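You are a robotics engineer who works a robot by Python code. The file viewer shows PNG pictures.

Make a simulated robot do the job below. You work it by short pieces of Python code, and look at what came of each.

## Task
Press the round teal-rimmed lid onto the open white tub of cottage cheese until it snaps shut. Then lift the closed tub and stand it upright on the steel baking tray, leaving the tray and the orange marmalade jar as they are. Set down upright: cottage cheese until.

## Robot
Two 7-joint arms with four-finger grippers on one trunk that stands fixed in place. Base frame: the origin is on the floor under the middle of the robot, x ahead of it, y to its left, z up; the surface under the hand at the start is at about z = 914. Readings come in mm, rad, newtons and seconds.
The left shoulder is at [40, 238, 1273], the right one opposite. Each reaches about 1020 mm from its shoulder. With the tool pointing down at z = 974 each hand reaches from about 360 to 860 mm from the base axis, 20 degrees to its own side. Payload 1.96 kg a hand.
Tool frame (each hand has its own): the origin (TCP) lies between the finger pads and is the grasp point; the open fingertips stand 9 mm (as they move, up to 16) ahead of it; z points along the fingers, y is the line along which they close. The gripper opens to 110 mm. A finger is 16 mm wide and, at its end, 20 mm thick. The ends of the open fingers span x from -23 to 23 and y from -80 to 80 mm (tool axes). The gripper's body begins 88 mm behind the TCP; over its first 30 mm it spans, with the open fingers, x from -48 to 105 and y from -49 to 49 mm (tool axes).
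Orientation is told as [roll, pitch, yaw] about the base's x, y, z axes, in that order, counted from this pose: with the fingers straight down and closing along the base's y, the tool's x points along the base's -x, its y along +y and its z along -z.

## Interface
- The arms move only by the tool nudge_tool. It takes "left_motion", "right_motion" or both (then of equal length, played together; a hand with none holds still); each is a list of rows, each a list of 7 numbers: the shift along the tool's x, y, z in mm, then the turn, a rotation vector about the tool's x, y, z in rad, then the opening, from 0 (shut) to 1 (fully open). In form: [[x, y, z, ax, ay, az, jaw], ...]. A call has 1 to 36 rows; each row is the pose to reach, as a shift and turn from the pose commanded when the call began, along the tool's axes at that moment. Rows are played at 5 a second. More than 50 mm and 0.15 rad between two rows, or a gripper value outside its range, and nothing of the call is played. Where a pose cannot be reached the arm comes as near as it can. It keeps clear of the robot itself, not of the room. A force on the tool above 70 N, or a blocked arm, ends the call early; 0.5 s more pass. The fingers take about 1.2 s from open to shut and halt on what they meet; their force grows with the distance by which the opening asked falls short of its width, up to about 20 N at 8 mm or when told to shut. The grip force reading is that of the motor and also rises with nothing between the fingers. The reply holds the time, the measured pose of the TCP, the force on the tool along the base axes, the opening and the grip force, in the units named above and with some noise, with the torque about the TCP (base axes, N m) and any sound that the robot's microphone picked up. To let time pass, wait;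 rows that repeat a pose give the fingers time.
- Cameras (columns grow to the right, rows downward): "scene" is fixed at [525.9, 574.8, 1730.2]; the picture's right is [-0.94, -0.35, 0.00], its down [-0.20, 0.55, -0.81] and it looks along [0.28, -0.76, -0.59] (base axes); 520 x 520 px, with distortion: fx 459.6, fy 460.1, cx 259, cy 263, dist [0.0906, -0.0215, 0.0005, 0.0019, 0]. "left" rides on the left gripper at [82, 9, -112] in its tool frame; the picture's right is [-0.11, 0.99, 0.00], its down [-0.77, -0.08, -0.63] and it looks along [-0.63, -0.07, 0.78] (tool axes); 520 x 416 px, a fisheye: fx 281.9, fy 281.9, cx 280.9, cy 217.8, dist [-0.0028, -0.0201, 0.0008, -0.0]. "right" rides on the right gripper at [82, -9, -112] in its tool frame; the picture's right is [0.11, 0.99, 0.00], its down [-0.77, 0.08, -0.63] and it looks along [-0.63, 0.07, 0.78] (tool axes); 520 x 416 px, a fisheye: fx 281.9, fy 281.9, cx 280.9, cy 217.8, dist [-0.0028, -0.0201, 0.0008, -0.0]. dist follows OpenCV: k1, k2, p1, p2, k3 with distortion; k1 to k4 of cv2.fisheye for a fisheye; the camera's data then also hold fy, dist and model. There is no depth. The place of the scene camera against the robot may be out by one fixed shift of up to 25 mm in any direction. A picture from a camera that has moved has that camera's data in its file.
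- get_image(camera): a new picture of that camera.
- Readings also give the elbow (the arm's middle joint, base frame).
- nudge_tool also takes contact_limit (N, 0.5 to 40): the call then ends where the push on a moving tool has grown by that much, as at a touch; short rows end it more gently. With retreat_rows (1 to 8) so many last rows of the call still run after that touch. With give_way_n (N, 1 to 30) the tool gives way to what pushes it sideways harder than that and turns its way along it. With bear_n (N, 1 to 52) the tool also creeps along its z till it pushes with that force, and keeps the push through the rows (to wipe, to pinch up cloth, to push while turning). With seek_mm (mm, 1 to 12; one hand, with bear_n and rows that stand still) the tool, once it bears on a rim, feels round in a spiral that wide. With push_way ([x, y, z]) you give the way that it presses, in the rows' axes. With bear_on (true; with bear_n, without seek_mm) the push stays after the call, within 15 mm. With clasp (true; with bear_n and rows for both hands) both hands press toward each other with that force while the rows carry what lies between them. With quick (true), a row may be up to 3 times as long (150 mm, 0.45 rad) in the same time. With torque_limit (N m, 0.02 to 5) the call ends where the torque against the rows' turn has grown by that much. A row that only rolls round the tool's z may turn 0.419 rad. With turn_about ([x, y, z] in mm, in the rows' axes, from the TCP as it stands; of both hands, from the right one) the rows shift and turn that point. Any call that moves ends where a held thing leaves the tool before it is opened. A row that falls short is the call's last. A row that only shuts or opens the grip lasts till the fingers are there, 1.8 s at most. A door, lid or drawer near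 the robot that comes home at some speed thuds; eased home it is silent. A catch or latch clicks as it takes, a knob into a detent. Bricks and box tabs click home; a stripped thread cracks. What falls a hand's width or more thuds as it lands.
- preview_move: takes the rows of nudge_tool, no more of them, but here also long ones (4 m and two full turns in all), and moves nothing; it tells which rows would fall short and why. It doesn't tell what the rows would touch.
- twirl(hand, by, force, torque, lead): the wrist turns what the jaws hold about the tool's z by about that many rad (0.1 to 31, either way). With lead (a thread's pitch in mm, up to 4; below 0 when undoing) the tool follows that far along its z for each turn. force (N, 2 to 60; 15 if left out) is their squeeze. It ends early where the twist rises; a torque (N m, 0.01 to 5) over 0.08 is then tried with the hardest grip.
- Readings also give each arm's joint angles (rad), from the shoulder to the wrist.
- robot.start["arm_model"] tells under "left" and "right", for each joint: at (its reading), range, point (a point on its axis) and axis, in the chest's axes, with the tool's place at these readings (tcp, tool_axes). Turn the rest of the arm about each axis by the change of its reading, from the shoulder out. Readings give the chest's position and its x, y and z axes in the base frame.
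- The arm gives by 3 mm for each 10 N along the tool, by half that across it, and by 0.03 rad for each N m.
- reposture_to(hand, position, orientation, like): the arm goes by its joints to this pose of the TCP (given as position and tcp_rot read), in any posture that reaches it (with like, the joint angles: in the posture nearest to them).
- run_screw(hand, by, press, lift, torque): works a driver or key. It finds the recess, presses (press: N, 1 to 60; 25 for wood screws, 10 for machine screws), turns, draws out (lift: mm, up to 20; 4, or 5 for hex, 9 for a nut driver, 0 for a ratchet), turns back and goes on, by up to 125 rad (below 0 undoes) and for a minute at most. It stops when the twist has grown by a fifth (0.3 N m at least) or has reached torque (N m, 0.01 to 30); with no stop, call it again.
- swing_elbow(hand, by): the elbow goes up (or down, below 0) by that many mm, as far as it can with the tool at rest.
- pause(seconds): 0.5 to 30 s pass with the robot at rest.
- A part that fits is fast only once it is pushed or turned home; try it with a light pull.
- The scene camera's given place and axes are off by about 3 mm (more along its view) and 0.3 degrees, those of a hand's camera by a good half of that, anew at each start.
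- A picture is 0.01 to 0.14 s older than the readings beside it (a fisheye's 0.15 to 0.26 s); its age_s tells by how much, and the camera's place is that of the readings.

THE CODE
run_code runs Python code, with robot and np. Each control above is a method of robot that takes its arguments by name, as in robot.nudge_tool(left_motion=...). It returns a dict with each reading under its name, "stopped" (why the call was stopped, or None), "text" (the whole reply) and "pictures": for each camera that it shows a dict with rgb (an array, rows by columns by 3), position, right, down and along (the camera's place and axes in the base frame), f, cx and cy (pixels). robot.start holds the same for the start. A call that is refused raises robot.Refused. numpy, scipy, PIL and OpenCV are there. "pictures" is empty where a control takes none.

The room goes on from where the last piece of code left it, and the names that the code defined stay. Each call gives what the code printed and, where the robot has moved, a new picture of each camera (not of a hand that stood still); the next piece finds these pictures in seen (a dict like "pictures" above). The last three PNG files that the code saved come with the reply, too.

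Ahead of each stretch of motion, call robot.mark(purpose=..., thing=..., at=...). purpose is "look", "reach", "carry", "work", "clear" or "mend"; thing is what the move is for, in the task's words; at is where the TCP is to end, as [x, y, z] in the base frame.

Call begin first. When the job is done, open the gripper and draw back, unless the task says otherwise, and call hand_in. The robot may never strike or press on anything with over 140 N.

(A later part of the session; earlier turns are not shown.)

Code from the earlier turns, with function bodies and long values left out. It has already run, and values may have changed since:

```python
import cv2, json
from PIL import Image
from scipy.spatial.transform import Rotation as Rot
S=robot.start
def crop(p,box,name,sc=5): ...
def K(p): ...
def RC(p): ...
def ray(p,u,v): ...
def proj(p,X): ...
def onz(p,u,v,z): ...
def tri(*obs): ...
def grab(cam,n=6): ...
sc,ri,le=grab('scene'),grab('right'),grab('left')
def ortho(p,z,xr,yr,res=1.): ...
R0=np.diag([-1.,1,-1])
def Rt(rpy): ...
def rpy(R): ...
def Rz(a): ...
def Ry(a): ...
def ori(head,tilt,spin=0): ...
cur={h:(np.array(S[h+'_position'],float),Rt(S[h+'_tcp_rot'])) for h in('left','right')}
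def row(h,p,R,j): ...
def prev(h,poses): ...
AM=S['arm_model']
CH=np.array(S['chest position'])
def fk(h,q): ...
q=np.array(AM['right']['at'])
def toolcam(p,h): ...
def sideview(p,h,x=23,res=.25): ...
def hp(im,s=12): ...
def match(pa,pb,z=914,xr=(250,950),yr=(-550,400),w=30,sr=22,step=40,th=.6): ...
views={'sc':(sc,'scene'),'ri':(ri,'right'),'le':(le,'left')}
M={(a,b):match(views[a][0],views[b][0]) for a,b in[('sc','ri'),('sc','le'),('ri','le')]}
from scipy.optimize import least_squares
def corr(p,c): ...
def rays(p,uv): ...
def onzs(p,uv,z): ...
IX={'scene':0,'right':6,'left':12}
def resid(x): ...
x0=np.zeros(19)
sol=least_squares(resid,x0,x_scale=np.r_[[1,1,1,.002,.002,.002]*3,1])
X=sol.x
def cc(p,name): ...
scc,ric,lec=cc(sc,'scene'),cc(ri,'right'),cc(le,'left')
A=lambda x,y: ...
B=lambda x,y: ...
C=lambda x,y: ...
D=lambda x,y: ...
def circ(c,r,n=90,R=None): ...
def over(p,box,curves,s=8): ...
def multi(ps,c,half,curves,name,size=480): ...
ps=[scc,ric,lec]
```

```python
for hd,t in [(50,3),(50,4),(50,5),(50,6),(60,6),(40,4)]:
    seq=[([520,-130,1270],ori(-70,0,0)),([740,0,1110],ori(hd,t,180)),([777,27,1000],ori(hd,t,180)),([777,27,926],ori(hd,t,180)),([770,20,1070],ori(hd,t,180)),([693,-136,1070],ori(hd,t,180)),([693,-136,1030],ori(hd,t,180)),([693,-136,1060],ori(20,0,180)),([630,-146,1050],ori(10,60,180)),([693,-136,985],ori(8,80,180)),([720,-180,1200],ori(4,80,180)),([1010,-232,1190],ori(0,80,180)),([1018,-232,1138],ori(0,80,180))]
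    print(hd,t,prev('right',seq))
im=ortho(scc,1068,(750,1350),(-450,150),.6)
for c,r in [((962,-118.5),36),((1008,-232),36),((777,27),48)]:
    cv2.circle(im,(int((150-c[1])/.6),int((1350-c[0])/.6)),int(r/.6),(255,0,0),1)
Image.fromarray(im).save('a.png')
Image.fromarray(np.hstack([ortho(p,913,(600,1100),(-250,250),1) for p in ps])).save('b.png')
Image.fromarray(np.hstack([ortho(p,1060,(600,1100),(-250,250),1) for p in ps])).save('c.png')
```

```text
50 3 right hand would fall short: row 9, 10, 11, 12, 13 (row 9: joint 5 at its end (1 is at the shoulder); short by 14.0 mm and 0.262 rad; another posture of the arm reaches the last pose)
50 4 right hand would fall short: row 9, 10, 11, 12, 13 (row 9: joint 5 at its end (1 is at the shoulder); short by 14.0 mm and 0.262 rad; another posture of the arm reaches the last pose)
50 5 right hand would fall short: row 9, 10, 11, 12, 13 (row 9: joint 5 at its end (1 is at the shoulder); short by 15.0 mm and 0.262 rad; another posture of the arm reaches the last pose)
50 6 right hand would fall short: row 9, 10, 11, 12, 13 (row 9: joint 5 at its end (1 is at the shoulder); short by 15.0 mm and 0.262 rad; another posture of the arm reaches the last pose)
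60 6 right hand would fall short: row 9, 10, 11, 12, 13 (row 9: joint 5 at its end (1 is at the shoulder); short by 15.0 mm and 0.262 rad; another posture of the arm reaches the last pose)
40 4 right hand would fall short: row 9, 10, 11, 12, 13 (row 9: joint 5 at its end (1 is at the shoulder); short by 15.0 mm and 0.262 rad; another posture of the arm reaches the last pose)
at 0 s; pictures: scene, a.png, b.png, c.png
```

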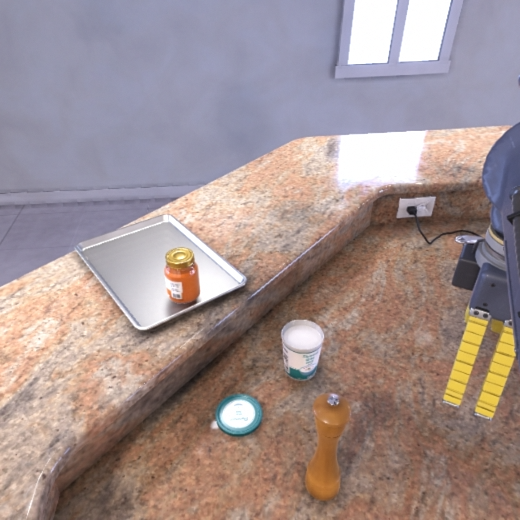

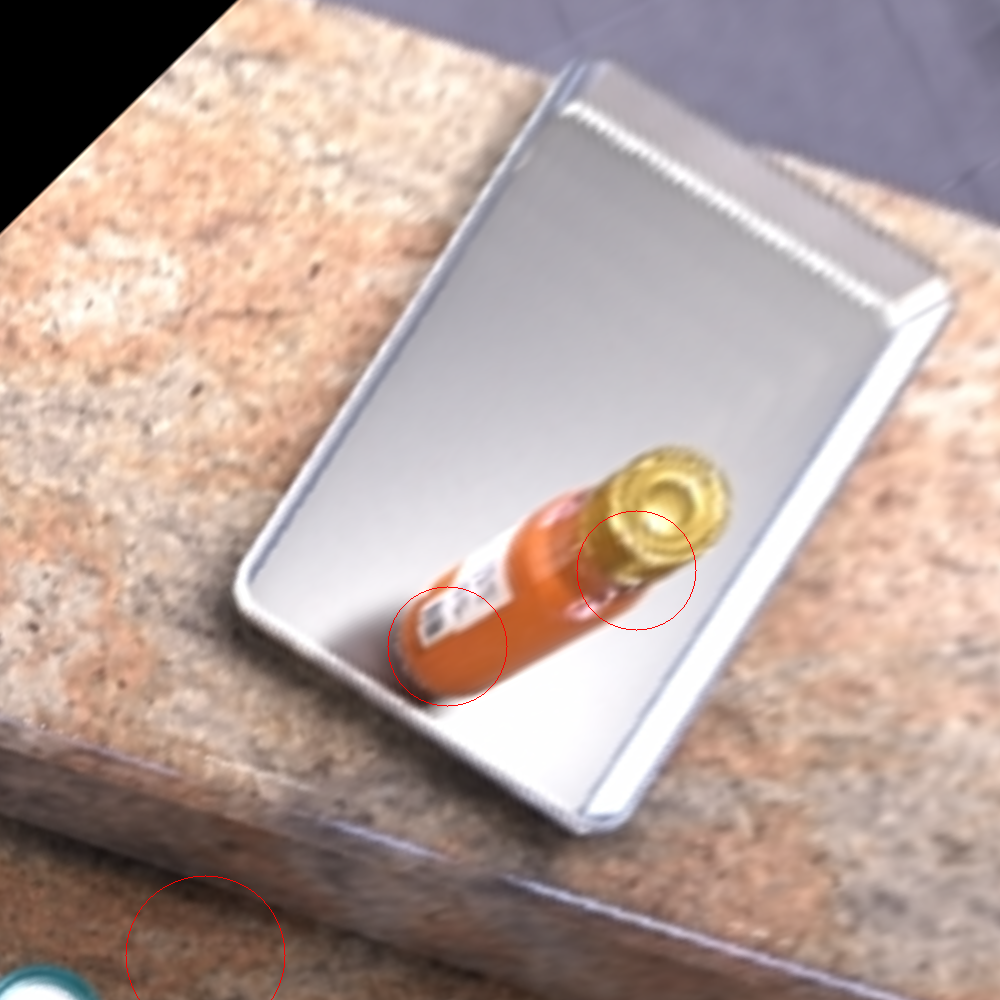

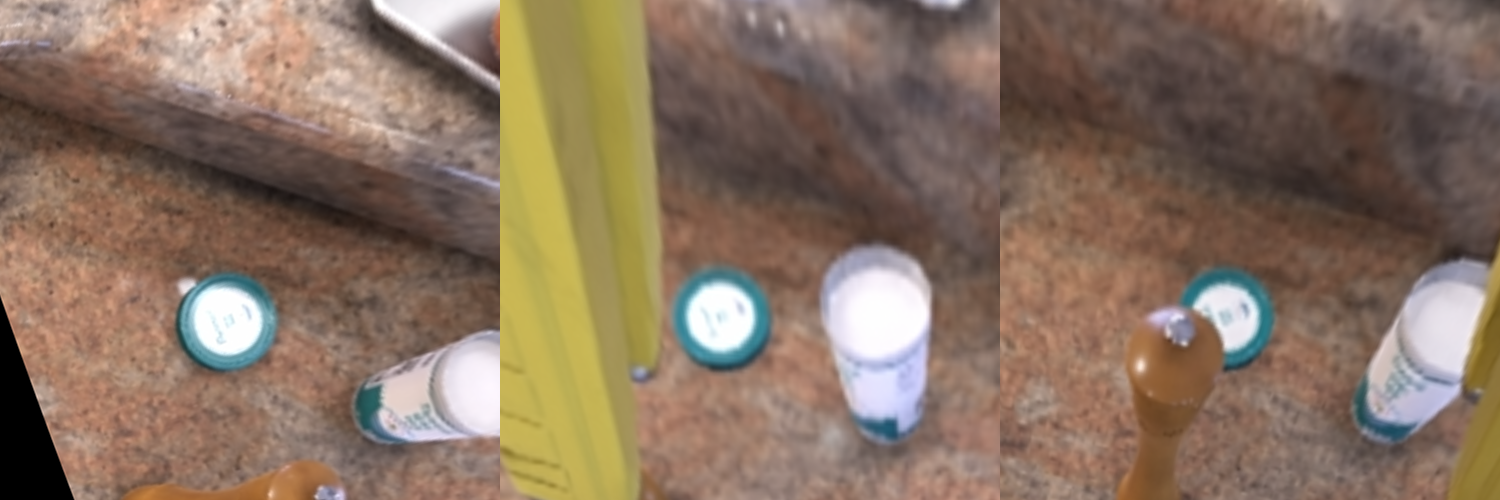

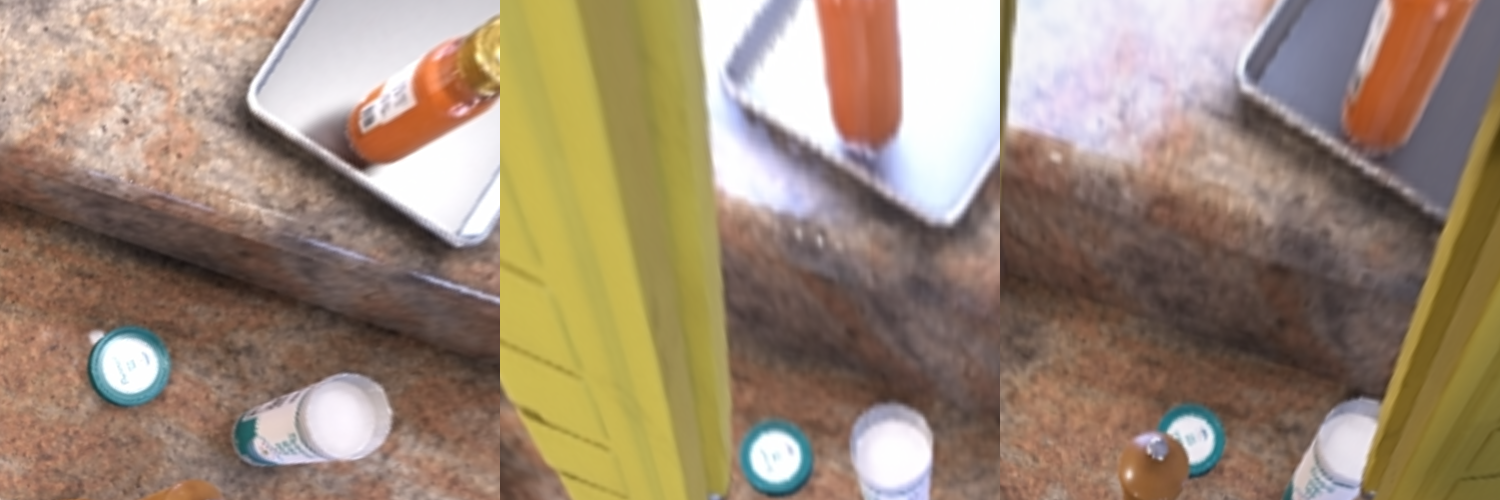

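```python
rng=np.array(AM['right']['range'])
def swivel(pts):
    s,e,w=pts[1],pts[3],pts[5];d=(w-s)/np.linalg.norm(w-s);up=np.array([0,0,1.])-d*d[2];up/=np.linalg.norm(up);rt=np.cross(d,up)
    return np.degrees(np.arctan2((e-s)@up,(e-s)@rt))
def ik(p,R,sw,q0):
    def f(q):
        P,Q,pts=fk('right',q)
        return np.r_[(P-p)/100,Rot.from_matrix(Q@R.T).as_rotvec()*2,np.radians(swivel(pts)-sw)*.5,(q-q0)*1e-3]
    s=least_squares(f,q0);return s.x,np.abs(s.fun[:6]).max()
q0=np.array(AM['right']['at']);print(swivel(fk('right',q0)[2]))
def chain(seq,sw,q,start=None):
    p0,Ra=start or cur['right']
    for p,R in seq:
        for s in np.linspace(0,1,5)[1:]:
            q,e=ik(p0+(np.array(p)-p0)*s,Ra@Rot.from_rotvec(Rot.from_matrix(Ra.T@R).as_rotvec()*s).as_matrix(),sw,q)
        p0,Ra=np.array(p,float),R;pts=fk('right',q)[2];d=pts[5]-pts[4]
        print(p,q.round(2),round(e,3),'elb',pts[3].round(),'fore head/tilt',np.degrees([np.arctan2(d[1],d[0]),np.arccos(-d[2]/np.linalg.norm(d))]).round())
hd,t=50,3
seq=[([520,-130,1270],ori(-70,0,0)),([777,27,926],ori(hd,t,180)),([693,-136,1030],ori(hd,t,180)),([693,-136,1060],ori(20,0,180)),([630,-146,1050],ori(10,60,180)),([693,-136,985],ori(8,80,180)),([720,-180,1200],ori(4,80,180)),([1010,-232,1190],ori(0,80,180)),([1018,-232,1138],ori(0,80,180))]
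for sw in (10,35,70): print(sw);chain(seq,sw,q0)
```

```text
-10.250806798373231
10
[520, -130, 1270] [ 2.08  0.56 -1.66  1.82 -1.78  2.01 -1.34] 0.0 elb [ 385. -445. 1459.] fore head/tilt [72. 94.]
[777, 27, 926] [ 1.45 -0.15 -1.79  0.43 -1.89  1.59 -0.77] 0.0 elb [ 469. -140. 1214.] fore head/tilt [33. 79.]
[693, -136, 1030] [ 1.66  0.44 -1.77  1.37 -1.96  1.65 -0.45] 0.0 elb [ 453. -397. 1302.] fore head/tilt [53. 82.]
[693, -136, 1060] [ 1.7   0.41 -1.75  1.33 -1.98  1.77  0.01] 0.0 elb [ 456. -385. 1318.] fore head/tilt [52. 84.]
[630, -146, 1050] [ 1.53  0.73 -1.86  2.23 -3.32  1.51  1.22] 0.0 elb [ 389. -512. 1248.] fore head/tilt [87. 77.]
[693, -136, 985] [ 1.28  0.64 -1.89  1.95 -3.92  1.48  1.46] 0.0 elb [ 395. -477. 1155.] fore head/tilt [82. 70.]
[720, -180, 1200] [ 1.69  0.75 -1.82  2.09 -3.45  1.47  1.29] 0.0 elb [ 385. -516. 1304.] fore head/tilt [76. 79.]
[1010, -232, 1190] [ 1.58  0.35 -1.76  0.83 -3.02  0.54  1.37] 0.0 elb [ 467. -358. 1270.] fore head/tilt [27. 83.]
[1018, -232, 1138] [ 1.5   0.3  -1.75  0.72 -3.13  0.47  1.51] 0.0 elb [ 471. -338. 1237.] fore head/tilt [24. 79.]
35
[520, -130, 1270] [ 2.4   0.46 -2.14  1.82 -1.34  1.58 -1.34] 0.0 elb [ 329. -410. 1562.] fore head/tilt [60. 76.]
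[777, 27, 926] [ 1.53 -0.18 -2.21  0.43 -1.41  1.46 -0.76] 0.0 elb [ 469. -131. 1234.] fore head/tilt [31. 74.]
[693, -136, 1030] [ 1.9   0.34 -2.22  1.37 -1.48  1.28 -0.39] 0.0 elb [ 450. -360. 1389.] fore head/tilt [48. 65.]
[693, -136, 1060] [ 1.93  0.32 -2.21  1.33 -1.48  1.4   0.06] 0.0 elb [ 449. -350. 1403.] fore head/tilt [46. 68.]
[630, -146, 1050] [ 1.9   0.56 -2.35  2.23 -3.32  1.38  1.71] 0.0 elb [ 415. -453. 1374.] fore head/tilt [92. 53.]
[693, -136, 985] [ 1.6   0.47 -2.36  1.95 -3.9   1.64  1.78] 0.0 elb [ 445. -419. 1259.] fore head/tilt [91. 49.]
[720, -180, 1200] [ 2.05  0.59 -2.33  2.09 -3.44  1.41  1.74] 0.0 elb [ 389. -463. 1429.] fore head/tilt [75. 56.]
[1010, -232, 1190] [ 1.73  0.29 -2.21  0.83 -3.01  0.49  1.83] 0.0 elb [ 470. -337. 1320.] fore head/tilt [23. 72.]
[1018, -232, 1138] [ 1.63  0.25 -2.2   0.72 -3.13  0.45  1.96] 0.0 elb [ 476. -321. 1278.] fore head/tilt [21. 70.]
70
[520, -130, 1270] [ 2.69  0.15 -2.68  1.82 -0.7   1.18 -1.66] 0.0 elb [ 257. -288. 1656.] fore head/tilt [33. 58.]
[777, 27, 926] [ 1.6  -0.27 -2.79  0.43 -0.73  1.35 -0.84] 0.0 elb [ 463. -108. 1252.] fore head/tilt [24. 68.]
[693, -136, 1030] [ 2.1   0.07 -2.77  1.37 -0.69  0.9  -0.65] 0.0 elb [ 437. -257. 1469.] fore head/tilt [27. 47.]
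[693, -136, 1060] [ 2.13  0.06 -2.76  1.33 -0.73  1.04 -0.16] 0.0 elb [ 431. -251. 1481.] fore head/tilt [27. 51.]
[630, -146, 1050] [ 2.16  0.15 -2.83  2.23 -3.42  1.27  2.4 ] 0.0 elb [ 423. -295. 1489.] fore head/tilt [100.  19.]
[693, -136, 985] [ 1.83  0.09 -2.85  1.95 -3.78  1.77  2.28] 0.0 elb [ 475. -270. 1354.] fore head/tilt [110.  18.]
[720, -180, 1200] [ 2.31  0.19 -2.84  2.09 -3.46  1.35  2.39] 0.0 elb [ 383. -314. 1543.] fore head/tilt [56. 25.]
[1010, -232, 1190] [ 1.85  0.11 -2.81  0.83 -3.11  0.42  2.56] 0.0 elb [ 472. -278. 1366.] fore head/tilt [11. 62.]
[1018, -232, 1138] [ 1.74  0.1  -2.81  0.72 -3.18  0.42  2.62] 0.0 elb [ 480. -271. 1317.] fore head/tilt [ 9. 61.]
at 0 s; pictures: none, as the robot has not moved
```

```python
pre=np.array([740,0,1130.]);Rl=ori(50,3,180)
for sw in (0,20,45):
    sols=[]
    for j5 in (-2,0,2):
        for j7 in (-2,0,2):
            q,e=ik(pre,Rl,sw,np.array([1.7,0,-1.8,.8,j5,-1.8,j7]));q[4:]=(q[4:]+np.pi)%(2*np.pi)-np.pi
            if e<1e-3 and not any(np.allclose(q,s,atol=.02) for s in sols): sols.append(q)
    print(sw,[s.round(2) for s in sols])
    for s in sols:
        if s[5]<0: chain(seq[1:],sw,s,(pre,Rl))
```

```text
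0 [array([ 1.68,  0.08, -1.53,  0.92,  2.28, -1.98, -2.52]), array([ 1.68,  0.08, -1.53,  0.92, -2.16,  1.98, -0.68]), array([ 1.68, -0.07,  1.61, -0.58, -0.86, -2.  , -2.7 ])]
[777, 27, 926] [ 1.42 -0.15 -1.62  0.43  2.04 -1.64 -2.94] 0.0 elb [ 468. -141. 1205.] fore head/tilt [33. 82.]
[693, -136, 1030] [ 1.55  0.45 -1.57  1.38  2.12 -1.82 -2.52] 0.0 elb [ 453. -400. 1263.] fore head/tilt [53. 89.]
[693, -136, 1060] [ 1.59  0.42 -1.57  1.33  2.22 -1.94 -1.95] 0.0 elb [ 457. -388. 1281.] fore head/tilt [52. 91.]
[630, -146, 1050] [ 1.35  0.76 -1.62  2.23  0.73 -1.57 -1.19] 0.0 elb [ 375. -519. 1194.] fore head/tilt [85. 86.]
[693, -136, 985] [ 1.12  0.67 -1.67  1.95  0.03 -1.41 -1.01] 0.0 elb [ 371. -486. 1110.] fore head/tilt [78. 78.]
[720, -180, 1200] [ 1.51  0.76 -1.58  2.09  0.54 -1.49 -1.17] 0.0 elb [ 381. -521. 1250.] fore head/tilt [76. 89.]
[1010, -232, 1190] [ 1.51  0.35 -1.57  0.83  0.4  -0.57 -1.65] 0.0 elb [ 466. -360. 1248.] fore head/tilt [27. 87.]
[1018, -232, 1138] [ 1.45  0.31 -1.57  0.72  0.25 -0.48 -1.56] 0.0 elb [ 468. -340. 1219.] fore head/tilt [24. 83.]
[777, 27, 926] [ 1.41 -0.3   1.52 -0.09 -1.06 -1.64 -3.14] 0.0 elb [ 468. -141. 1205.] fore head/tilt [22. 81.]
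[693, -136, 1030] [ 1.55  0.3   1.57 -1.03 -1.01 -1.81 -2.71] 0.0 elb [ 453. -400. 1263.] fore head/tilt [42. 89.]
[693, -136, 1060] [ 1.59  0.27  1.58 -0.99 -0.93 -1.94 -2.14] 0.0 elb [ 458. -388. 1281.] fore head/tilt [41. 91.]
[630, -146, 1050] [ 1.34  0.61  1.52 -1.89 -2.48 -1.33 -1.33] 0.0 elb [ 375. -519. 1194.] fore head/tilt [74. 84.]
[693, -136, 985] [ 1.11  0.52  1.48 -1.61 -3.22 -1.19 -1.01] 0.0 elb [ 371. -486. 1110.] fore head/tilt [67. 73.]
[720, -180, 1200] [ 1.5   0.62  1.56 -1.75 -2.68 -1.26 -1.28] 0.0 elb [ 381. -521. 1250.] fore head/tilt [65. 88.]
[1010, -232, 1190] [ 1.51  0.2   1.57 -0.49 -2.66 -0.36 -1.86] 0.0 elb [ 466. -360. 1248.] fore head/tilt [16. 87.]
[1018, -232, 1138] [ 1.45  0.16  1.57 -0.38 -2.86 -0.26 -1.72] 0.0 elb [ 468. -340. 1219.] fore head/tilt [13. 83.]
20 [array([ 1.81,  0.07, -1.87,  0.92,  2.47, -1.74, -2.67]), array([ 1.77, -0.08, -5.01, -0.58,  1.37,  1.84, -0.83]), array([ 1.77, -0.08,  1.28, -0.58, -0.61, -1.84, -2.8 ])]
[777, 27, 926] [ 1.48 -0.16 -1.95  0.43  2.34 -1.54 -3.  ] 0.0 elb [ 469. -138. 1222.] fore head/tilt [33. 77.]
[693, -136, 1030] [ 1.76  0.41 -1.95  1.38  2.24 -1.49 -2.68] 0.0 elb [ 453. -387. 1338.] fore head/tilt [52. 75.]
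[693, -136, 1060] [ 1.79  0.38 -1.94  1.33  2.33 -1.61 -2.13] 0.0 elb [ 454. -376. 1354.] fore head/tilt [50. 77.]
[630, -146, 1050] [ 1.69  0.68 -2.07  2.23  0.67 -1.46 -0.89] 0.0 elb [ 401. -495. 1301.] fore head/tilt [90. 68.]
[693, -136, 985] [ 1.42  0.59 -2.09  1.95  0.13 -1.55 -0.65] 0.0 elb [ 417. -460. 1199.] fore head/tilt [86. 62.]
[720, -180, 1200] [ 1.85  0.7  -2.04  2.09  0.53 -1.45 -0.84] 0.0 elb [ 387. -501. 1357.] fore head/tilt [76. 70.]
[1010, -232, 1190] [ 1.64  0.33 -1.94  0.83  0.4  -0.52 -1.32] 0.0 elb [ 468. -353. 1291.] fore head/tilt [26. 78.]
[1018, -232, 1138] [ 1.56  0.29 -1.94  0.72  0.25 -0.46 -1.22] 0.0 elb [ 473. -334. 1254.] fore head/tilt [23. 76.]
[777, 27, 926] [ 1.43 -0.3   1.18 -0.09 -0.72 -1.62 -3.15] 0.0 elb [ 469. -138. 1222.] fore head/tilt [22. 80.]
[693, -136, 1030] [ 1.7   0.27  1.21 -1.03 -0.82 -1.56 -2.85] 0.0 elb [ 453. -387. 1338.] fore head/tilt [41. 78.]
[693, -136, 1060] [ 1.74  0.24  1.22 -0.99 -0.75 -1.69 -2.29] 0.0 elb [ 454. -376. 1354.] fore head/tilt [40. 81.]
[630, -146, 1050] [ 1.61  0.55  1.12 -1.89 -2.53 -1.23 -1.02] 0.0 elb [ 401. -495. 1301.] fore head/tilt [78. 66.]
[693, -136, 985] [ 1.34  0.46  1.09 -1.61 -3.12 -1.32 -0.66] 0.0 elb [ 417. -460. 1199.] fore head/tilt [73. 58.]
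[720, -180, 1200] [ 1.77  0.57  1.15 -1.75 -2.69 -1.21 -0.95] 0.0 elb [ 387. -501. 1357.] fore head/tilt [65. 71.]
[1010, -232, 1190] [ 1.59  0.19  1.21 -0.49 -2.62 -0.31 -1.57] 0.0 elb [ 468. -353. 1291.] fore head/tilt [16. 81.]
[1018, -232, 1138] [ 1.5   0.15  1.22 -0.38 -2.84 -0.24 -1.39] 0.0 elb [ 473. -334. 1254.] fore head/tilt [12. 79.]
45 [array([ 1.96, -0.01, -2.27,  0.92,  2.78, -1.51, -2.89]), array([ 1.86, -0.13, -5.42, -0.58,  1.86,  1.68, -0.83])]
[777, 27, 926] [ 1.55 -0.21 -2.37  0.43  2.74 -1.42 -3.1 ] 0.0 elb [ 468. -126. 1240.] fore head/tilt [30. 72.]
[693, -136, 1030] [ 1.97  0.27 -2.39  1.38  2.49 -1.15 -2.94] 0.0 elb [ 447. -336. 1418.] fore head/tilt [44. 59.]
[693, -136, 1060] [ 2.    0.25 -2.37  1.33  2.57 -1.27 -2.4 ] 0.0 elb [ 444. -327. 1432.] fore head/tilt [42. 62.]
[630, -146, 1050] [ 2.    0.45 -2.51  2.23  0.56 -1.34 -0.48] 0.0 elb [ 421. -415. 1416.] fore head/tilt [94. 44.]
[693, -136, 985] [ 1.69  0.38 -2.52  1.95  0.29 -1.69 -0.2 ] 0.0 elb [ 459. -383. 1294.] fore head/tilt [95. 40.]
[720, -180, 1200] [ 2.15  0.49 -2.5   2.09  0.49 -1.39 -0.42] 0.0 elb [ 388. -428. 1471.] fore head/tilt [72. 46.]
[1010, -232, 1190] [ 1.77  0.24 -2.39  0.83  0.35 -0.46 -0.88] 0.0 elb [ 471. -323. 1337.] fore head/tilt [21. 68.]
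[1018, -232, 1138] [ 1.67  0.21 -2.38  0.72  0.22 -0.44 -0.78] 0.0 elb [ 477. -309. 1292.] fore head/tilt [18. 67.]
at 0 s; pictures: none, as the robot has not moved
```

```python
def dirv(h): return np.array([np.cos(np.radians(h)),np.sin(np.radians(h)),0])
for tl,gh,eh in [(62,45,5),(68,50,5),(72,55,10),(75,55,10),(80,55,10),(85,55,10),(80,65,5)]:
    g=np.array([693,-136,992.])
    seq=[([520,-130,1270],ori(-70,0,0)),([740,0,1110],Rl),([777,27,926],Rl),([770,20,1070],Rl),([693,-136,1070],Rl),(g-dirv(gh)*35+[0,0,70],ori(gh,40,180)),(g-dirv(gh)*60+[0,0,25],ori(gh,tl,180)),(g,ori(gh,tl,180)),([715,-170,1200],ori(gh-10,tl,180)),([880,-250,1210],ori(25,tl,180)),([1012,-232,1190],ori(eh,tl,180)),([1016,-232,1146],ori(eh,tl,180))]
    print(tl,gh,eh,prev('right',seq))
```

```text
62 45 5 every row is in reach
68 50 5 every row is in reach
72 55 10 every row is in reach
75 55 10 every row is in reach
80 55 10 every row is in reach
85 55 10 every row is in reach
80 65 5 every row is in reach
at 0 s; pictures: scene
```

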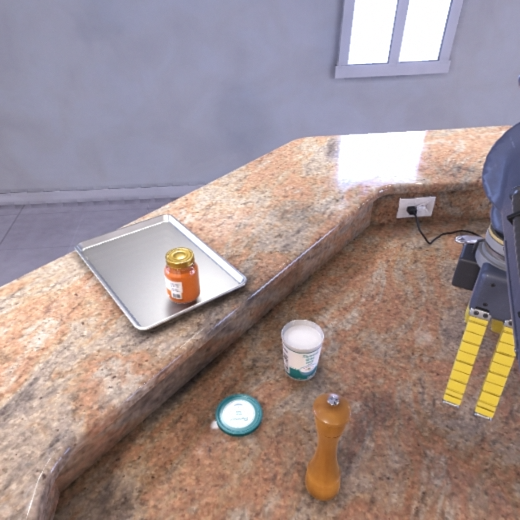

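```python
from scipy.interpolate import CubicSpline, PchipInterpolator
from scipy.spatial.transform import RotationSpline
jaw={'right':1.}
def plan(wps,vmax=40,wmax=.13,nmin=3):
    "wps: list of (p,R,jaw); smooth eased path from the commanded pose"
    p0,Ra=cur['right'];P=np.array([p0]+[w[0] for w in wps],float);Rs=Rot.from_matrix([Ra]+[w[1] for w in wps]);J=[jaw['right']]+[w[2] for w in wps]
    d=np.maximum(np.linalg.norm(np.diff(P,axis=0),axis=1)/vmax,(Rs[:-1].inv()*Rs[1:]).magnitude()/wmax)+1e-3
    t=np.r_[0,np.cumsum(d)];fp=PchipInterpolator(t,P);fr=RotationSpline(t,Rs);fj=PchipInterpolator(t,J)
    for n in range(max(nmin,int(t[-1])),60):
        k=np.arange(n)+.5;v=np.minimum(1,np.minimum(k,n-k)/2.5);s=np.r_[0,np.cumsum(v)]/v.sum()*t[-1];s[-1]=t[-1]
        pp,rr=fp(s),fr(s)
        if np.linalg.norm(np.diff(pp,axis=0),axis=1).max()<=vmax*1.1 and (rr[:-1].inv()*rr[1:]).magnitude().max()<=wmax*1.1: break
    return [(a,b,float(np.clip(c,0,1))) for a,b,c in zip(pp[1:],rr.as_matrix()[1:],fj(s)[1:])]
def play(poses,**kw):
    global last
    rows=[[float(x) for x in row('right',p,R,j)] for p,R,j in poses]
    r=robot.nudge_tool(right_motion=rows,**kw);last=r
    jaw['right']=poses[-1][2]
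    if r['stopped'] or 'bear_n' in kw or 'give_way_n' in kw: cur['right']=(np.array(r['right_position'],float),poses[-1][1])
    else: cur['right']=(np.array(poses[-1][0],float),poses[-1][1])
    print('\n'.join(l for l in r['text'].split('\n') if not l.startswith(('left','chest'))));print('stopped',r['stopped'],'rows',len(rows),'cmd',np.round(poses[-1][0],1),rpy(poses[-1][1]).round(3))
    return r
robot.mark(purpose='reach',thing='round teal-rimmed lid',at=[777,27,927])
r=play(plan([([540,-120,1260],ori(-72,0,0),1),([768,19,1075],Rl,1)]))
r1=grab('right',4);s1=grab('scene',3)
```

```text
time_s: 4.3
right_position: [768.2, 18.9, 1076.3]
right_tcp_rot: [-0.003, 0.048, -2.27]
right_ft_force: [0.6, -0.4, -0.2]
right_moment: [-0.03, -0.02, -0.02]
right_finger_gap: 109.9
right_finger_force: 0.1
right_joint angles: [1.545, -0.035, -1.353, 0.7, -2.416, 2.014, -0.822]
right_elbow: [480.4, -191.6, 1267.3]
right joints allow a turn about the tool's z of: [3.84, -2.269]
stopped None rows 19 cmd [ 768.   19. 1075.] [ 0.     0.052 -2.269]
right pos sd [0. 0. 0.]
scene pos sd [0. 0. 0.]
at 4 s; pictures: scene, right
```

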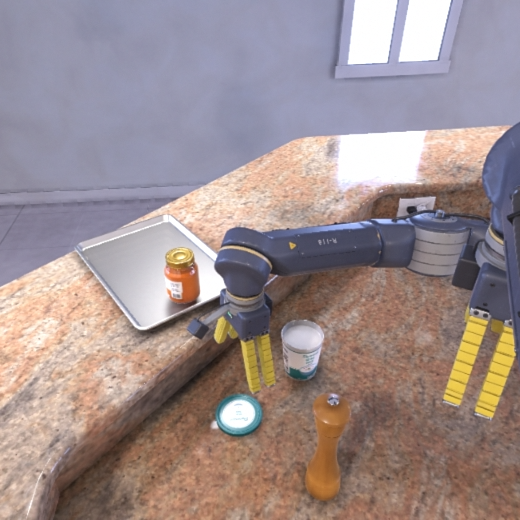

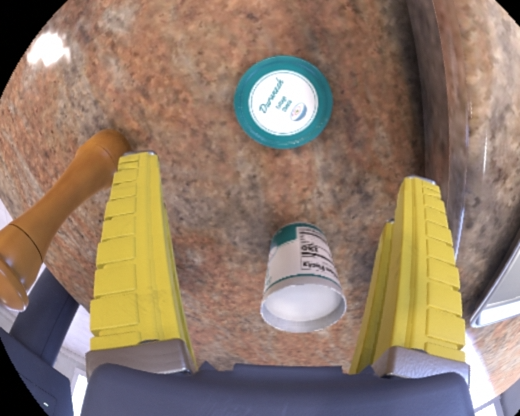

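```python
views['r1']=(r1,'right')
for o in('sc','ri','le'):
    M[('r1',o)]=match(r1,views[o][0],xr=(380,930),yr=(-330,330),w=24,sr=18,step=25)
    d=np.array([x[3] for x in M[('r1',o)]]);print(o,len(d),np.median(d,0),d.std(0))
def solve():
    global X,scc,ric,lec
    sol=least_squares(resid,X,x_scale=np.r_[[1,1,1,.002,.002,.002]*3,1]);X=sol.x
    np.set_printoptions(suppress=True);print(X.round(4),np.median(np.abs(sol.fun)))
    scc,ric,lec=cc(sc,'scene'),cc(ri,'right'),cc(le,'left')
solve();r1c=cc(r1,'right')
for u,v in [(425,150),(418,60),(408,5)]: print('base',onz(r1c,u,v,X[18]).round())
for u,v in [(452,150),(445,60),(466,150),(460,60),(455,240)]: print('edge',onz(r1c,u,v,1045).round())
crop(r1,(225,45,345,160),'a.png',8);crop(r1,(240,215,365,340),'b.png',8);crop(s1,(170,220,340,445),'c.png',4)
```

```text
sc 109 [-6.83502416  7.8406141   0.        ] [2.20847871 2.51105264 0.        ]
ri 90 [-4.87451214 -7.23287934  0.        ] [1.70012156 0.70329758 0.        ]
le 136 [-1.08073066  1.04637611  0.        ] [2.49001427 1.52223938 0.        ]
[ -2.7738  -4.7821   6.6157   0.002    0.0014   0.0046   1.4872   0.4129
   1.7261  -0.0009   0.0018   0.0005   0.2683  -1.261   -4.8964  -0.0028
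  -0.0044  -0.0012 910.5262] 0.23387134987316097
base [ 889. -103.  911.]
base [924.  -2. 911.]
base [943.  55. 911.]
edge [ 870.  -24. 1045.]
edge [ 886.   31. 1045.]
edge [ 880.  -30. 1045.]
edge [ 896.   27. 1045.]
edge [ 854. -105. 1045.]
at 4 s; pictures: a.png, b.png, c.png
```

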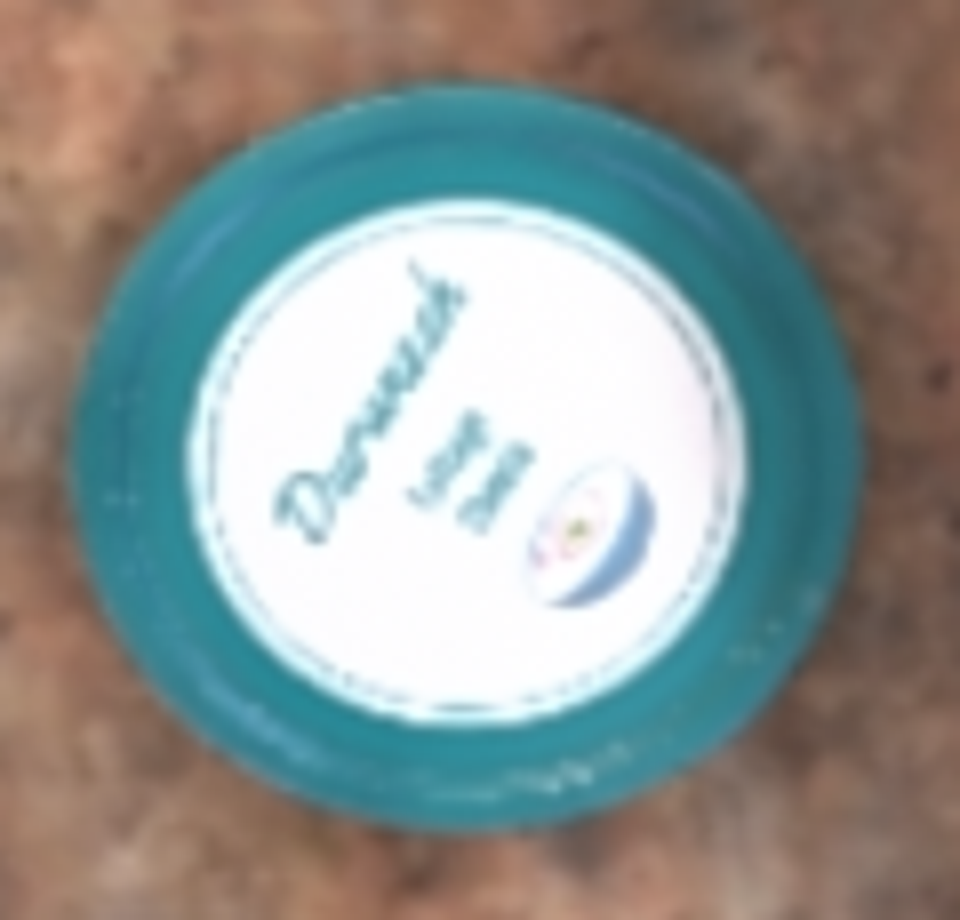

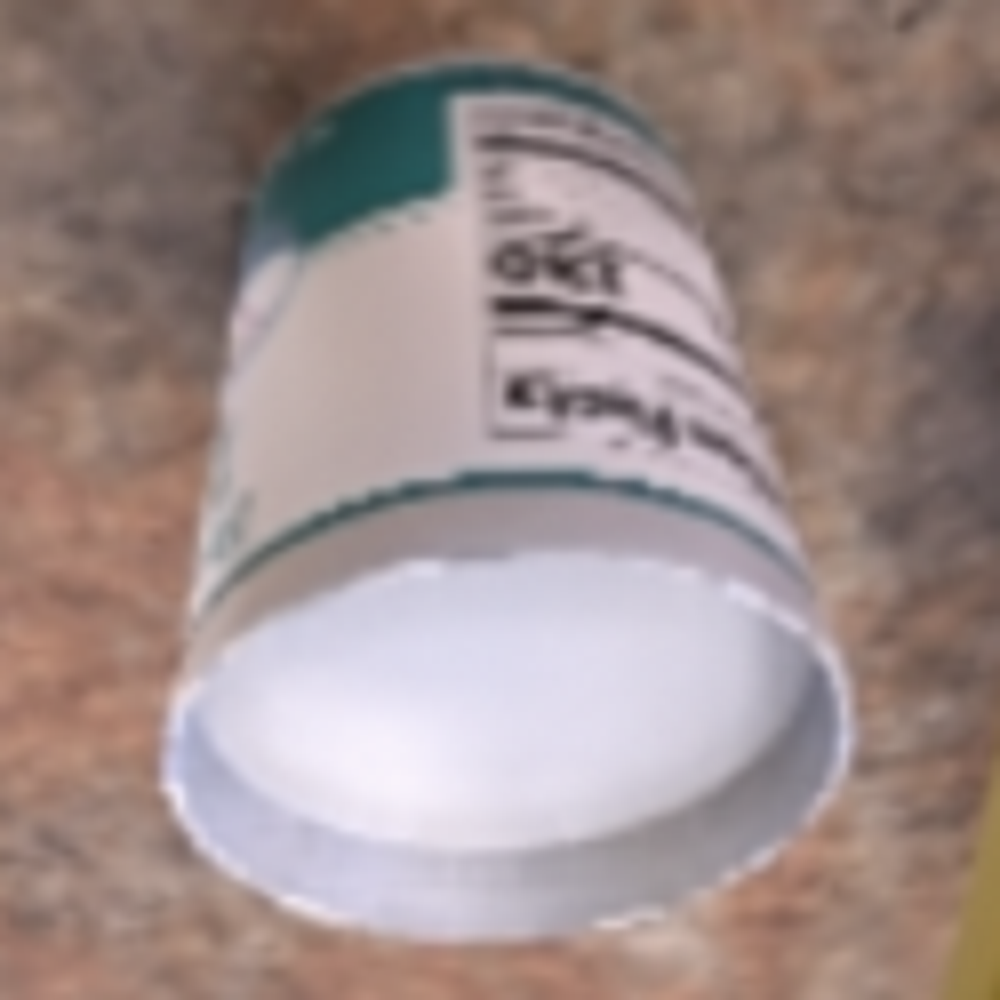

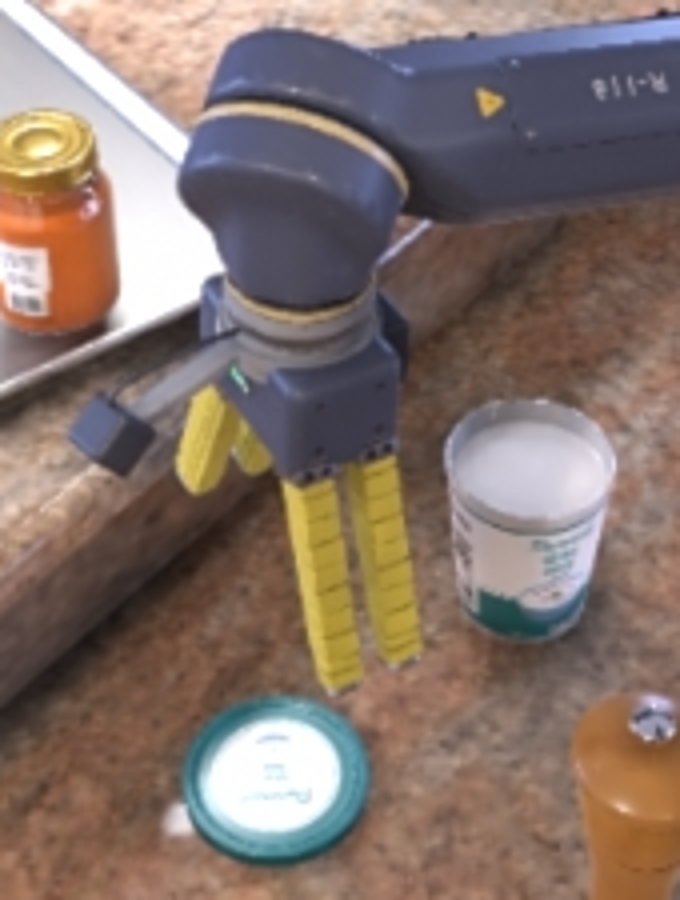

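```python
from scipy.ndimage import map_coordinates, gaussian_filter1d
def edgepts(p,c,r,feat,sign,span=4,n=72,R=None,keep=None):
    f=feat(p['rgb'].astype(float));out=[];rs=np.arange(r-span,r+span,.1)
    for a in np.linspace(0,2*np.pi,n,endpoint=False):
        if keep and not keep(np.degrees(a)): continue
        d=np.array([np.cos(a),np.sin(a),0]);d=d if R is None else R@d
        uv=proj(p,np.array(c)+rs[:,None]*d);v=map_coordinates(f,[uv[:,1],uv[:,0]],order=3)
        g=gaussian_filter1d(v,3,order=1,mode='nearest')*sign;k=g.argmax()
        if 3<k<len(rs)-4: out.append(uv[k])
    return np.array(out)
def fitc(p,uv,z):
    P=onzs(p,uv,z)[:,:2];s=least_squares(lambda x:np.linalg.norm(P-x[:2],axis=1)-x[2],[*P.mean(0),40],loss='soft_l1',f_scale=.3)
    return s.x.round(2),np.median(np.abs(s.fun)).round(2)
teal=lambda im:(im[...,1]+im[...,2])/2-im[...,0]
red=lambda im:im[...,0]
blue=lambda im:im[...,2]
c=onz(r1c,283,102,919);print(c)
print('outer',fitc(r1c,edgepts(r1c,c,47.5,teal,-1),919))
for p in(r1c,scc,ric): print('label',fitc(p,edgepts(p,c,33.5,red,-1,5),919))
E=lambda x,y:(240+x/8-.5,215+y/8-.5)
rim1=[E(*k) for k in[(163,770),(175,700),(250,625),(420,562),(560,550),(700,568),(800,620),(845,700),(850,760),(790,845),(650,918),(480,942),(330,918),(220,860)]]
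rimS=[(170+x/4-.5,220+y/4-.5) for x,y in[(444,455),(462,418),(495,401),(540,399),(585,416),(612,448),(616,470),(598,505),(540,523),(480,510),(452,484)]]
for z in(1012,1016,1020,1024): print(z,fitc(r1c,rim1,z),fitc(scc,rimS,z))
base1=[E(*k) for k in[(250,205),(275,150),(340,95),(410,65),(480,54),(560,62),(630,100),(680,160)]]
print(fitc(r1c,base1,X[18]))
```

```text
[778.14354843  28.99480138 919.        ]
outer (array([777.38,  27.91,  48.07]), np.float64(0.08))
label (array([777.41,  27.99,  33.72]), np.float64(0.07))
label (array([777.17,  28.62,  33.95]), np.float64(0.27))
label (array([775.67,  27.55,  33.66]), np.float64(0.33))
1012 (array([ 686.96, -147.15,   47.75]), np.float64(0.34)) (array([ 694.5 , -142.7 ,   47.34]), np.float64(0.58))
1016 (array([ 689.7 , -142.04,   46.69]), np.float64(0.33)) (array([ 693.59, -138.74,   47.08]), np.float64(0.58))
1020 (array([ 692.44, -136.94,   45.62]), np.float64(0.33)) (array([ 692.68, -134.78,   46.81]), np.float64(0.58))
1024 (array([ 695.19, -131.83,   44.56]), np.float64(0.32)) (array([ 691.78, -130.82,   46.55]), np.float64(0.57))
(array([ 691.36, -138.64,   37.13]), np.float64(0.19))
at 4 s; pictures: none, as the robot has not moved
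```

```python
r=play(plan([([776.5,27.2,955],Rl,1)],vmax=30))
r2=grab('right',4);s2=grab('scene',3);l2=grab('left',3)
views['r2']=(r2,'right')
for o in('sc','r1'):
    M[('r2',o)]=match(r2,views[o][0],xr=(560,930),yr=(-200,250),w=18,sr=14,step=18)
    d=np.array([x[3] for x in M[('r2',o)]]);print(o,len(d),np.median(d,0),d.std(0))
solve();r1c,r2c=cc(r1,'right'),cc(r2,'right')
for z in (916,919,922):
  for p in (r1c,r2c):
    c=np.array([777.4,28,919]);print(z,'outer',fitc(p,edgepts(p,c,48,teal,-1),z),'label',fitc(p,edgepts(p,c,33.7,red,-1,3),z))
crop(s2,(190,330,300,460),'c.png',7)
```

```text
time_s: 6.2
right_position: [775.6, 27.0, 955.3]
right_tcp_rot: [-0.002, 0.051, -2.266]
right_ft_force: [-0.2, -0.3, -0.1]
right_moment: [-0.01, -0.03, 0.0]
right_finger_gap: 109.9
right_finger_force: 0.2
right_joint angles: [1.398, -0.119, -1.353, 0.508, -2.405, 1.792, -0.82]
right_elbow: [471.4, -153.1, 1205.6]
right joints allow a turn about the tool's z of: [3.84, -2.269]
stopped None rows 7 cmd [776.5  27.2 955. ] [-0.     0.052 -2.269]
right pos sd [0. 0. 0.]
scene pos sd [0. 0. 0.]
left pos sd [0. 0. 0.]
sc 104 [-5.5260312   8.10581341  0.        ] [1.5225871  1.41044739 0.        ]
r1 125 [1.57761019 0.00550213 0.        ] [2.03389656 2.89742956 0.        ]
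[  2.1047  -1.4977  12.5132   0.0056  -0.0027   0.0026   2.6525   1.9803
   3.5     -0.0021  -0.0001  -0.0041  -1.5408  -1.1438  -2.1297  -0.0042
  -0.0045  -0.0055 913.2862] 0.44804950730022874
916 outer (array([775.68,  25.13,  48.53]), np.float64(0.09)) label (array([775.76,  25.27,  34.04]), np.float64(0.07))
916 outer (array([774.19,  24.36,  49.39]), np.float64(0.19)) label (array([774.36,  24.52,  34.29]), np.float64(0.25))
919 outer (array([776.05,  25.72,  48.  ]), np.float64(0.09)) label (array([776.13,  25.86,  33.67]), np.float64(0.07))
919 outer (array([775.05,  25.62,  48.43]), np.float64(0.18)) label (array([775.23,  25.78,  33.62]), np.float64(0.25))
922 outer (array([776.42,  26.31,  47.47]), np.float64(0.09)) label (array([776.5 ,  26.45,  33.3 ]), np.float64(0.07))
922 outer (array([775.92,  26.87,  47.47]), np.float64(0.18)) label (array([776.1 ,  27.04,  32.95]), np.float64(0.25))
at 6 s; pictures: scene, right, c.png
```

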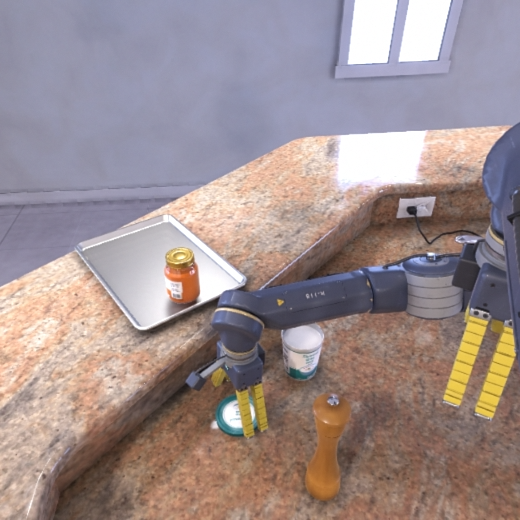

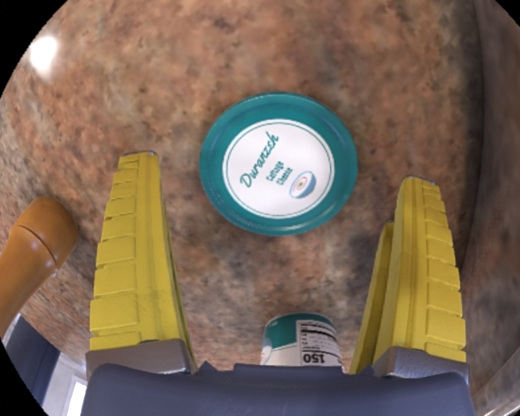

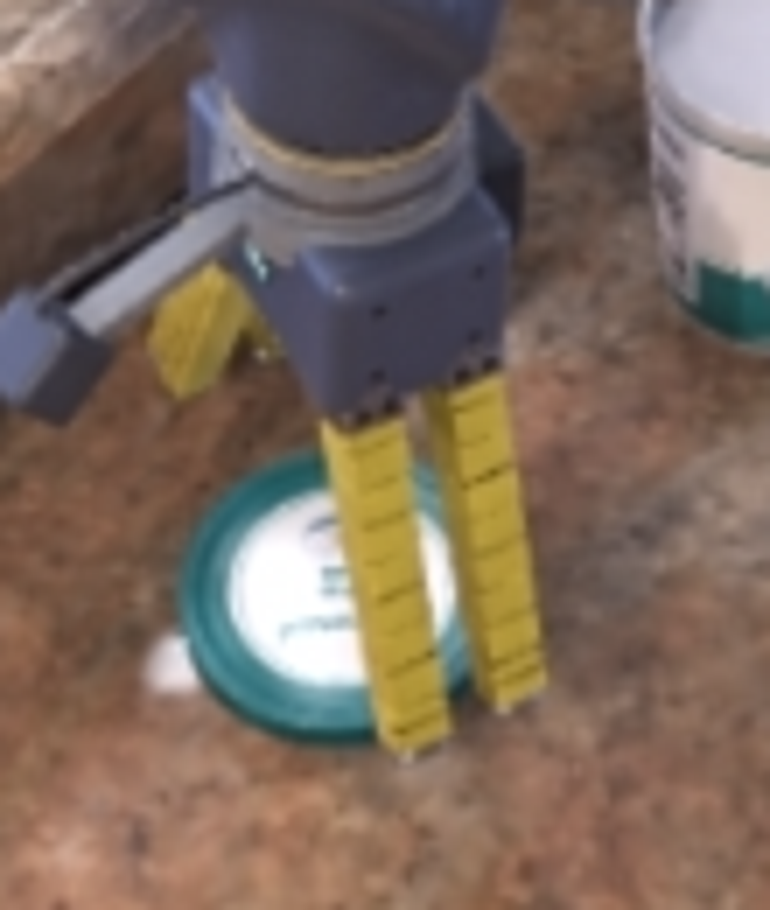

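```python
VE={}
def cv(name,x=None,ve=None):
    x=X if x is None else x;ve=VE if ve is None else ve
    p,c=views[name];return corr(p,x[IX[c]:][:6]+ve.get(name,np.zeros(6)))
def solve2():
    global X,VE
    names=[n for n in views if views[n][1]=='right']
    def res(x):
        ve={n:x[19+6*i:25+6*i] for i,n in enumerate(names)}
        r=[x[:3]/14,x[3:6]/.004,x[6:9]/1.3,x[9:12]/.0025,x[12:15]/2.5,x[15:18]/.004,[(x[18]-914)/2]]+[np.r_[v[:3]/.7,v[3:]/.002] for v in ve.values()]
        cs={n:cv(n,x,ve) for n in views}
        for (a,b),m in M.items():
            d=(onzs(cs[a],[k[0] for k in m],x[18])-onzs(cs[b],[k[1] for k in m],x[18]))[:,:2].ravel()/.6
            r.append(np.sign(d)*np.sqrt(np.log1p(d*d)))
        return np.concatenate(r)
    x0=np.r_[X[:19],np.concatenate([VE.get(n,np.zeros(6)) for n in names])]
    s=least_squares(res,x0,x_scale=np.r_[[1,1,1,.002,.002,.002]*3,1,[1,1,1,.002,.002,.002]*len(names)])
    X=s.x[:19];VE={n:s.x[19+6*i:25+6*i] for i,n in enumerate(names)}
    print(X.round(4),np.median(np.abs(s.fun)));print({n:v.round(4) for n,v in VE.items()})
solve2()
for z in (916,919,922):
  for n in ('r1','r2','sc'):
    p=cv(n);c=np.array([777.4,28,919]);print(z,n,'outer',fitc(p,edgepts(p,c,48,teal,-1),z),'label',fitc(p,edgepts(p,c,33.7,red,-1,3),z))
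print(robot.get_image(camera='right')['text'])
crop(r2,(185,80,375,250),'c.png',5)
```

```text
[ -1.305   -6.9587   6.3334   0.0008  -0.0005   0.0041   1.3711   0.012
   0.8806  -0.0024   0.0022  -0.0004  -0.533   -0.5191  -5.7828  -0.0035
  -0.0022  -0.0021 912.885 ] 0.1957752790866725
{'ri': array([ 0.1656, -0.5586,  0.9156, -0.0022,  0.0012,  0.0002]), 'r1': array([-0.524 ,  1.2173, -0.7763,  0.0019,  0.0003, -0.0009]), 'r2': array([ 0.7559, -0.6552,  0.1161, -0.0012, -0.0001,  0.0005])}
916 r1 outer (array([776.48,  27.67,  48.91]), np.float64(0.07)) label (array([776.51,  27.74,  34.3 ]), np.float64(0.05))
916 r2 outer (array([775.67,  26.66,  49.75]), np.float64(0.14)) label (array([775.64,  26.68,  34.63]), np.float64(0.05))
916 sc outer (array([777.76,  26.69,  49.41]), np.float64(0.65)) label (array([778.54,  25.71,  34.04]), np.float64(0.19))
919 r1 outer (array([776.84,  28.26,  48.38]), np.float64(0.07)) label (array([776.87,  28.34,  33.93]), np.float64(0.05))
919 r2 outer (array([776.54,  27.93,  48.78]), np.float64(0.14)) label (array([776.5 ,  27.95,  33.96]), np.float64(0.05))
919 sc outer (array([776.86,  28.67,  49.23]), np.float64(0.64)) label (array([777.62,  27.7 ,  33.91]), np.float64(0.19))
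922 r1 outer (array([777.2 ,  28.85,  47.85]), np.float64(0.07)) label (array([777.22,  28.93,  33.56]), np.float64(0.05))
922 r2 outer (array([777.4 ,  29.2 ,  47.82]), np.float64(0.13)) label (array([777.37,  29.22,  33.28]), np.float64(0.05))
922 sc outer (array([775.95,  30.66,  49.05]), np.float64(0.64)) label (array([776.71,  29.69,  33.79]), np.float64(0.19))
taken
at 6 s; pictures: c.png
```

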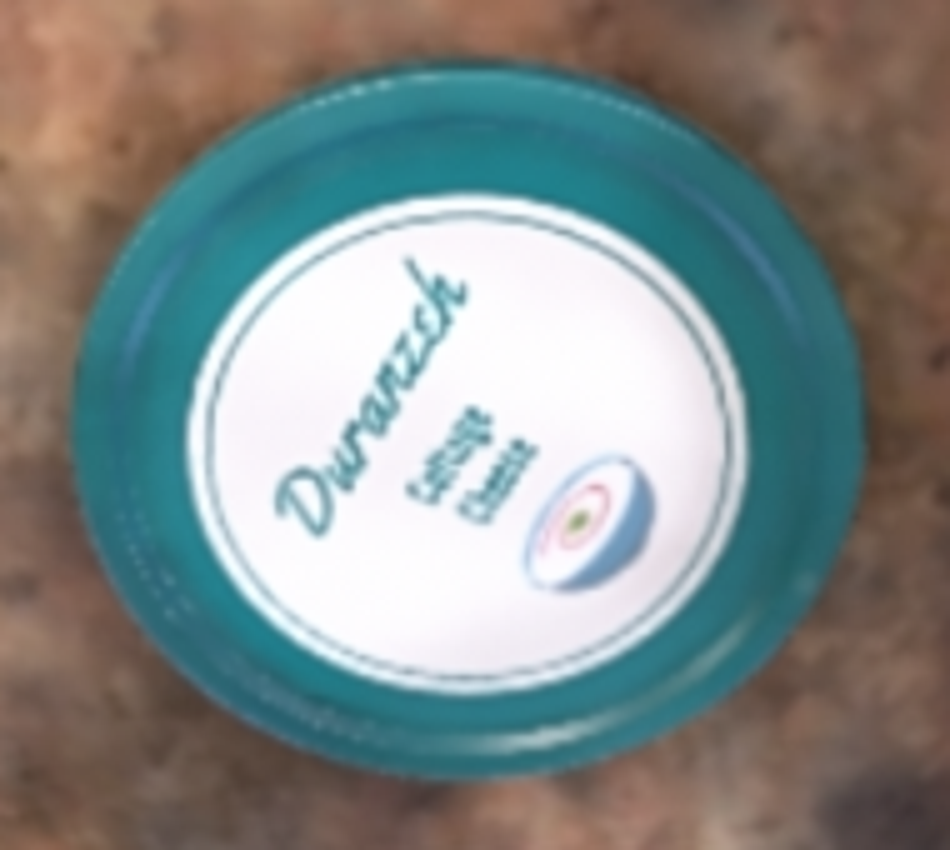

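```python
g=np.array([776.6,27.8,927.5])
r=play(plan([(g,Rl,.97)],vmax=12)+[(g,Rl,.6)])
r3=grab('right',3);s3=grab('scene',3)
crop(r3,(110,90,460,300),'a.png',3);crop(s3,(190,340,300,460),'c.png',7)
```

```text
time_s: 8.2
right_position: [777.1, 25.8, 929.3]
right_tcp_rot: [0.0, 0.053, -2.267]
right_ft_force: [-1.8, -0.9, 4.0]
right_moment: [0.0, -0.02, -0.05]
right_finger_gap: 87.9
right_finger_force: 20.6
right_joint angles: [1.368, -0.148, -1.351, 0.433, -2.398, 1.735, -0.838]
right_elbow: [466.8, -140.3, 1194.8]
right joints allow a turn about the tool's z of: [3.84, -2.094]
stopped None rows 5 cmd [776.6  27.8 927.5] [ 0.     0.052 -2.269]
right pos sd [0. 0. 0.]
scene pos sd [0. 0. 0.]
at 8 s; pictures: scene, right, a.png, c.png
```

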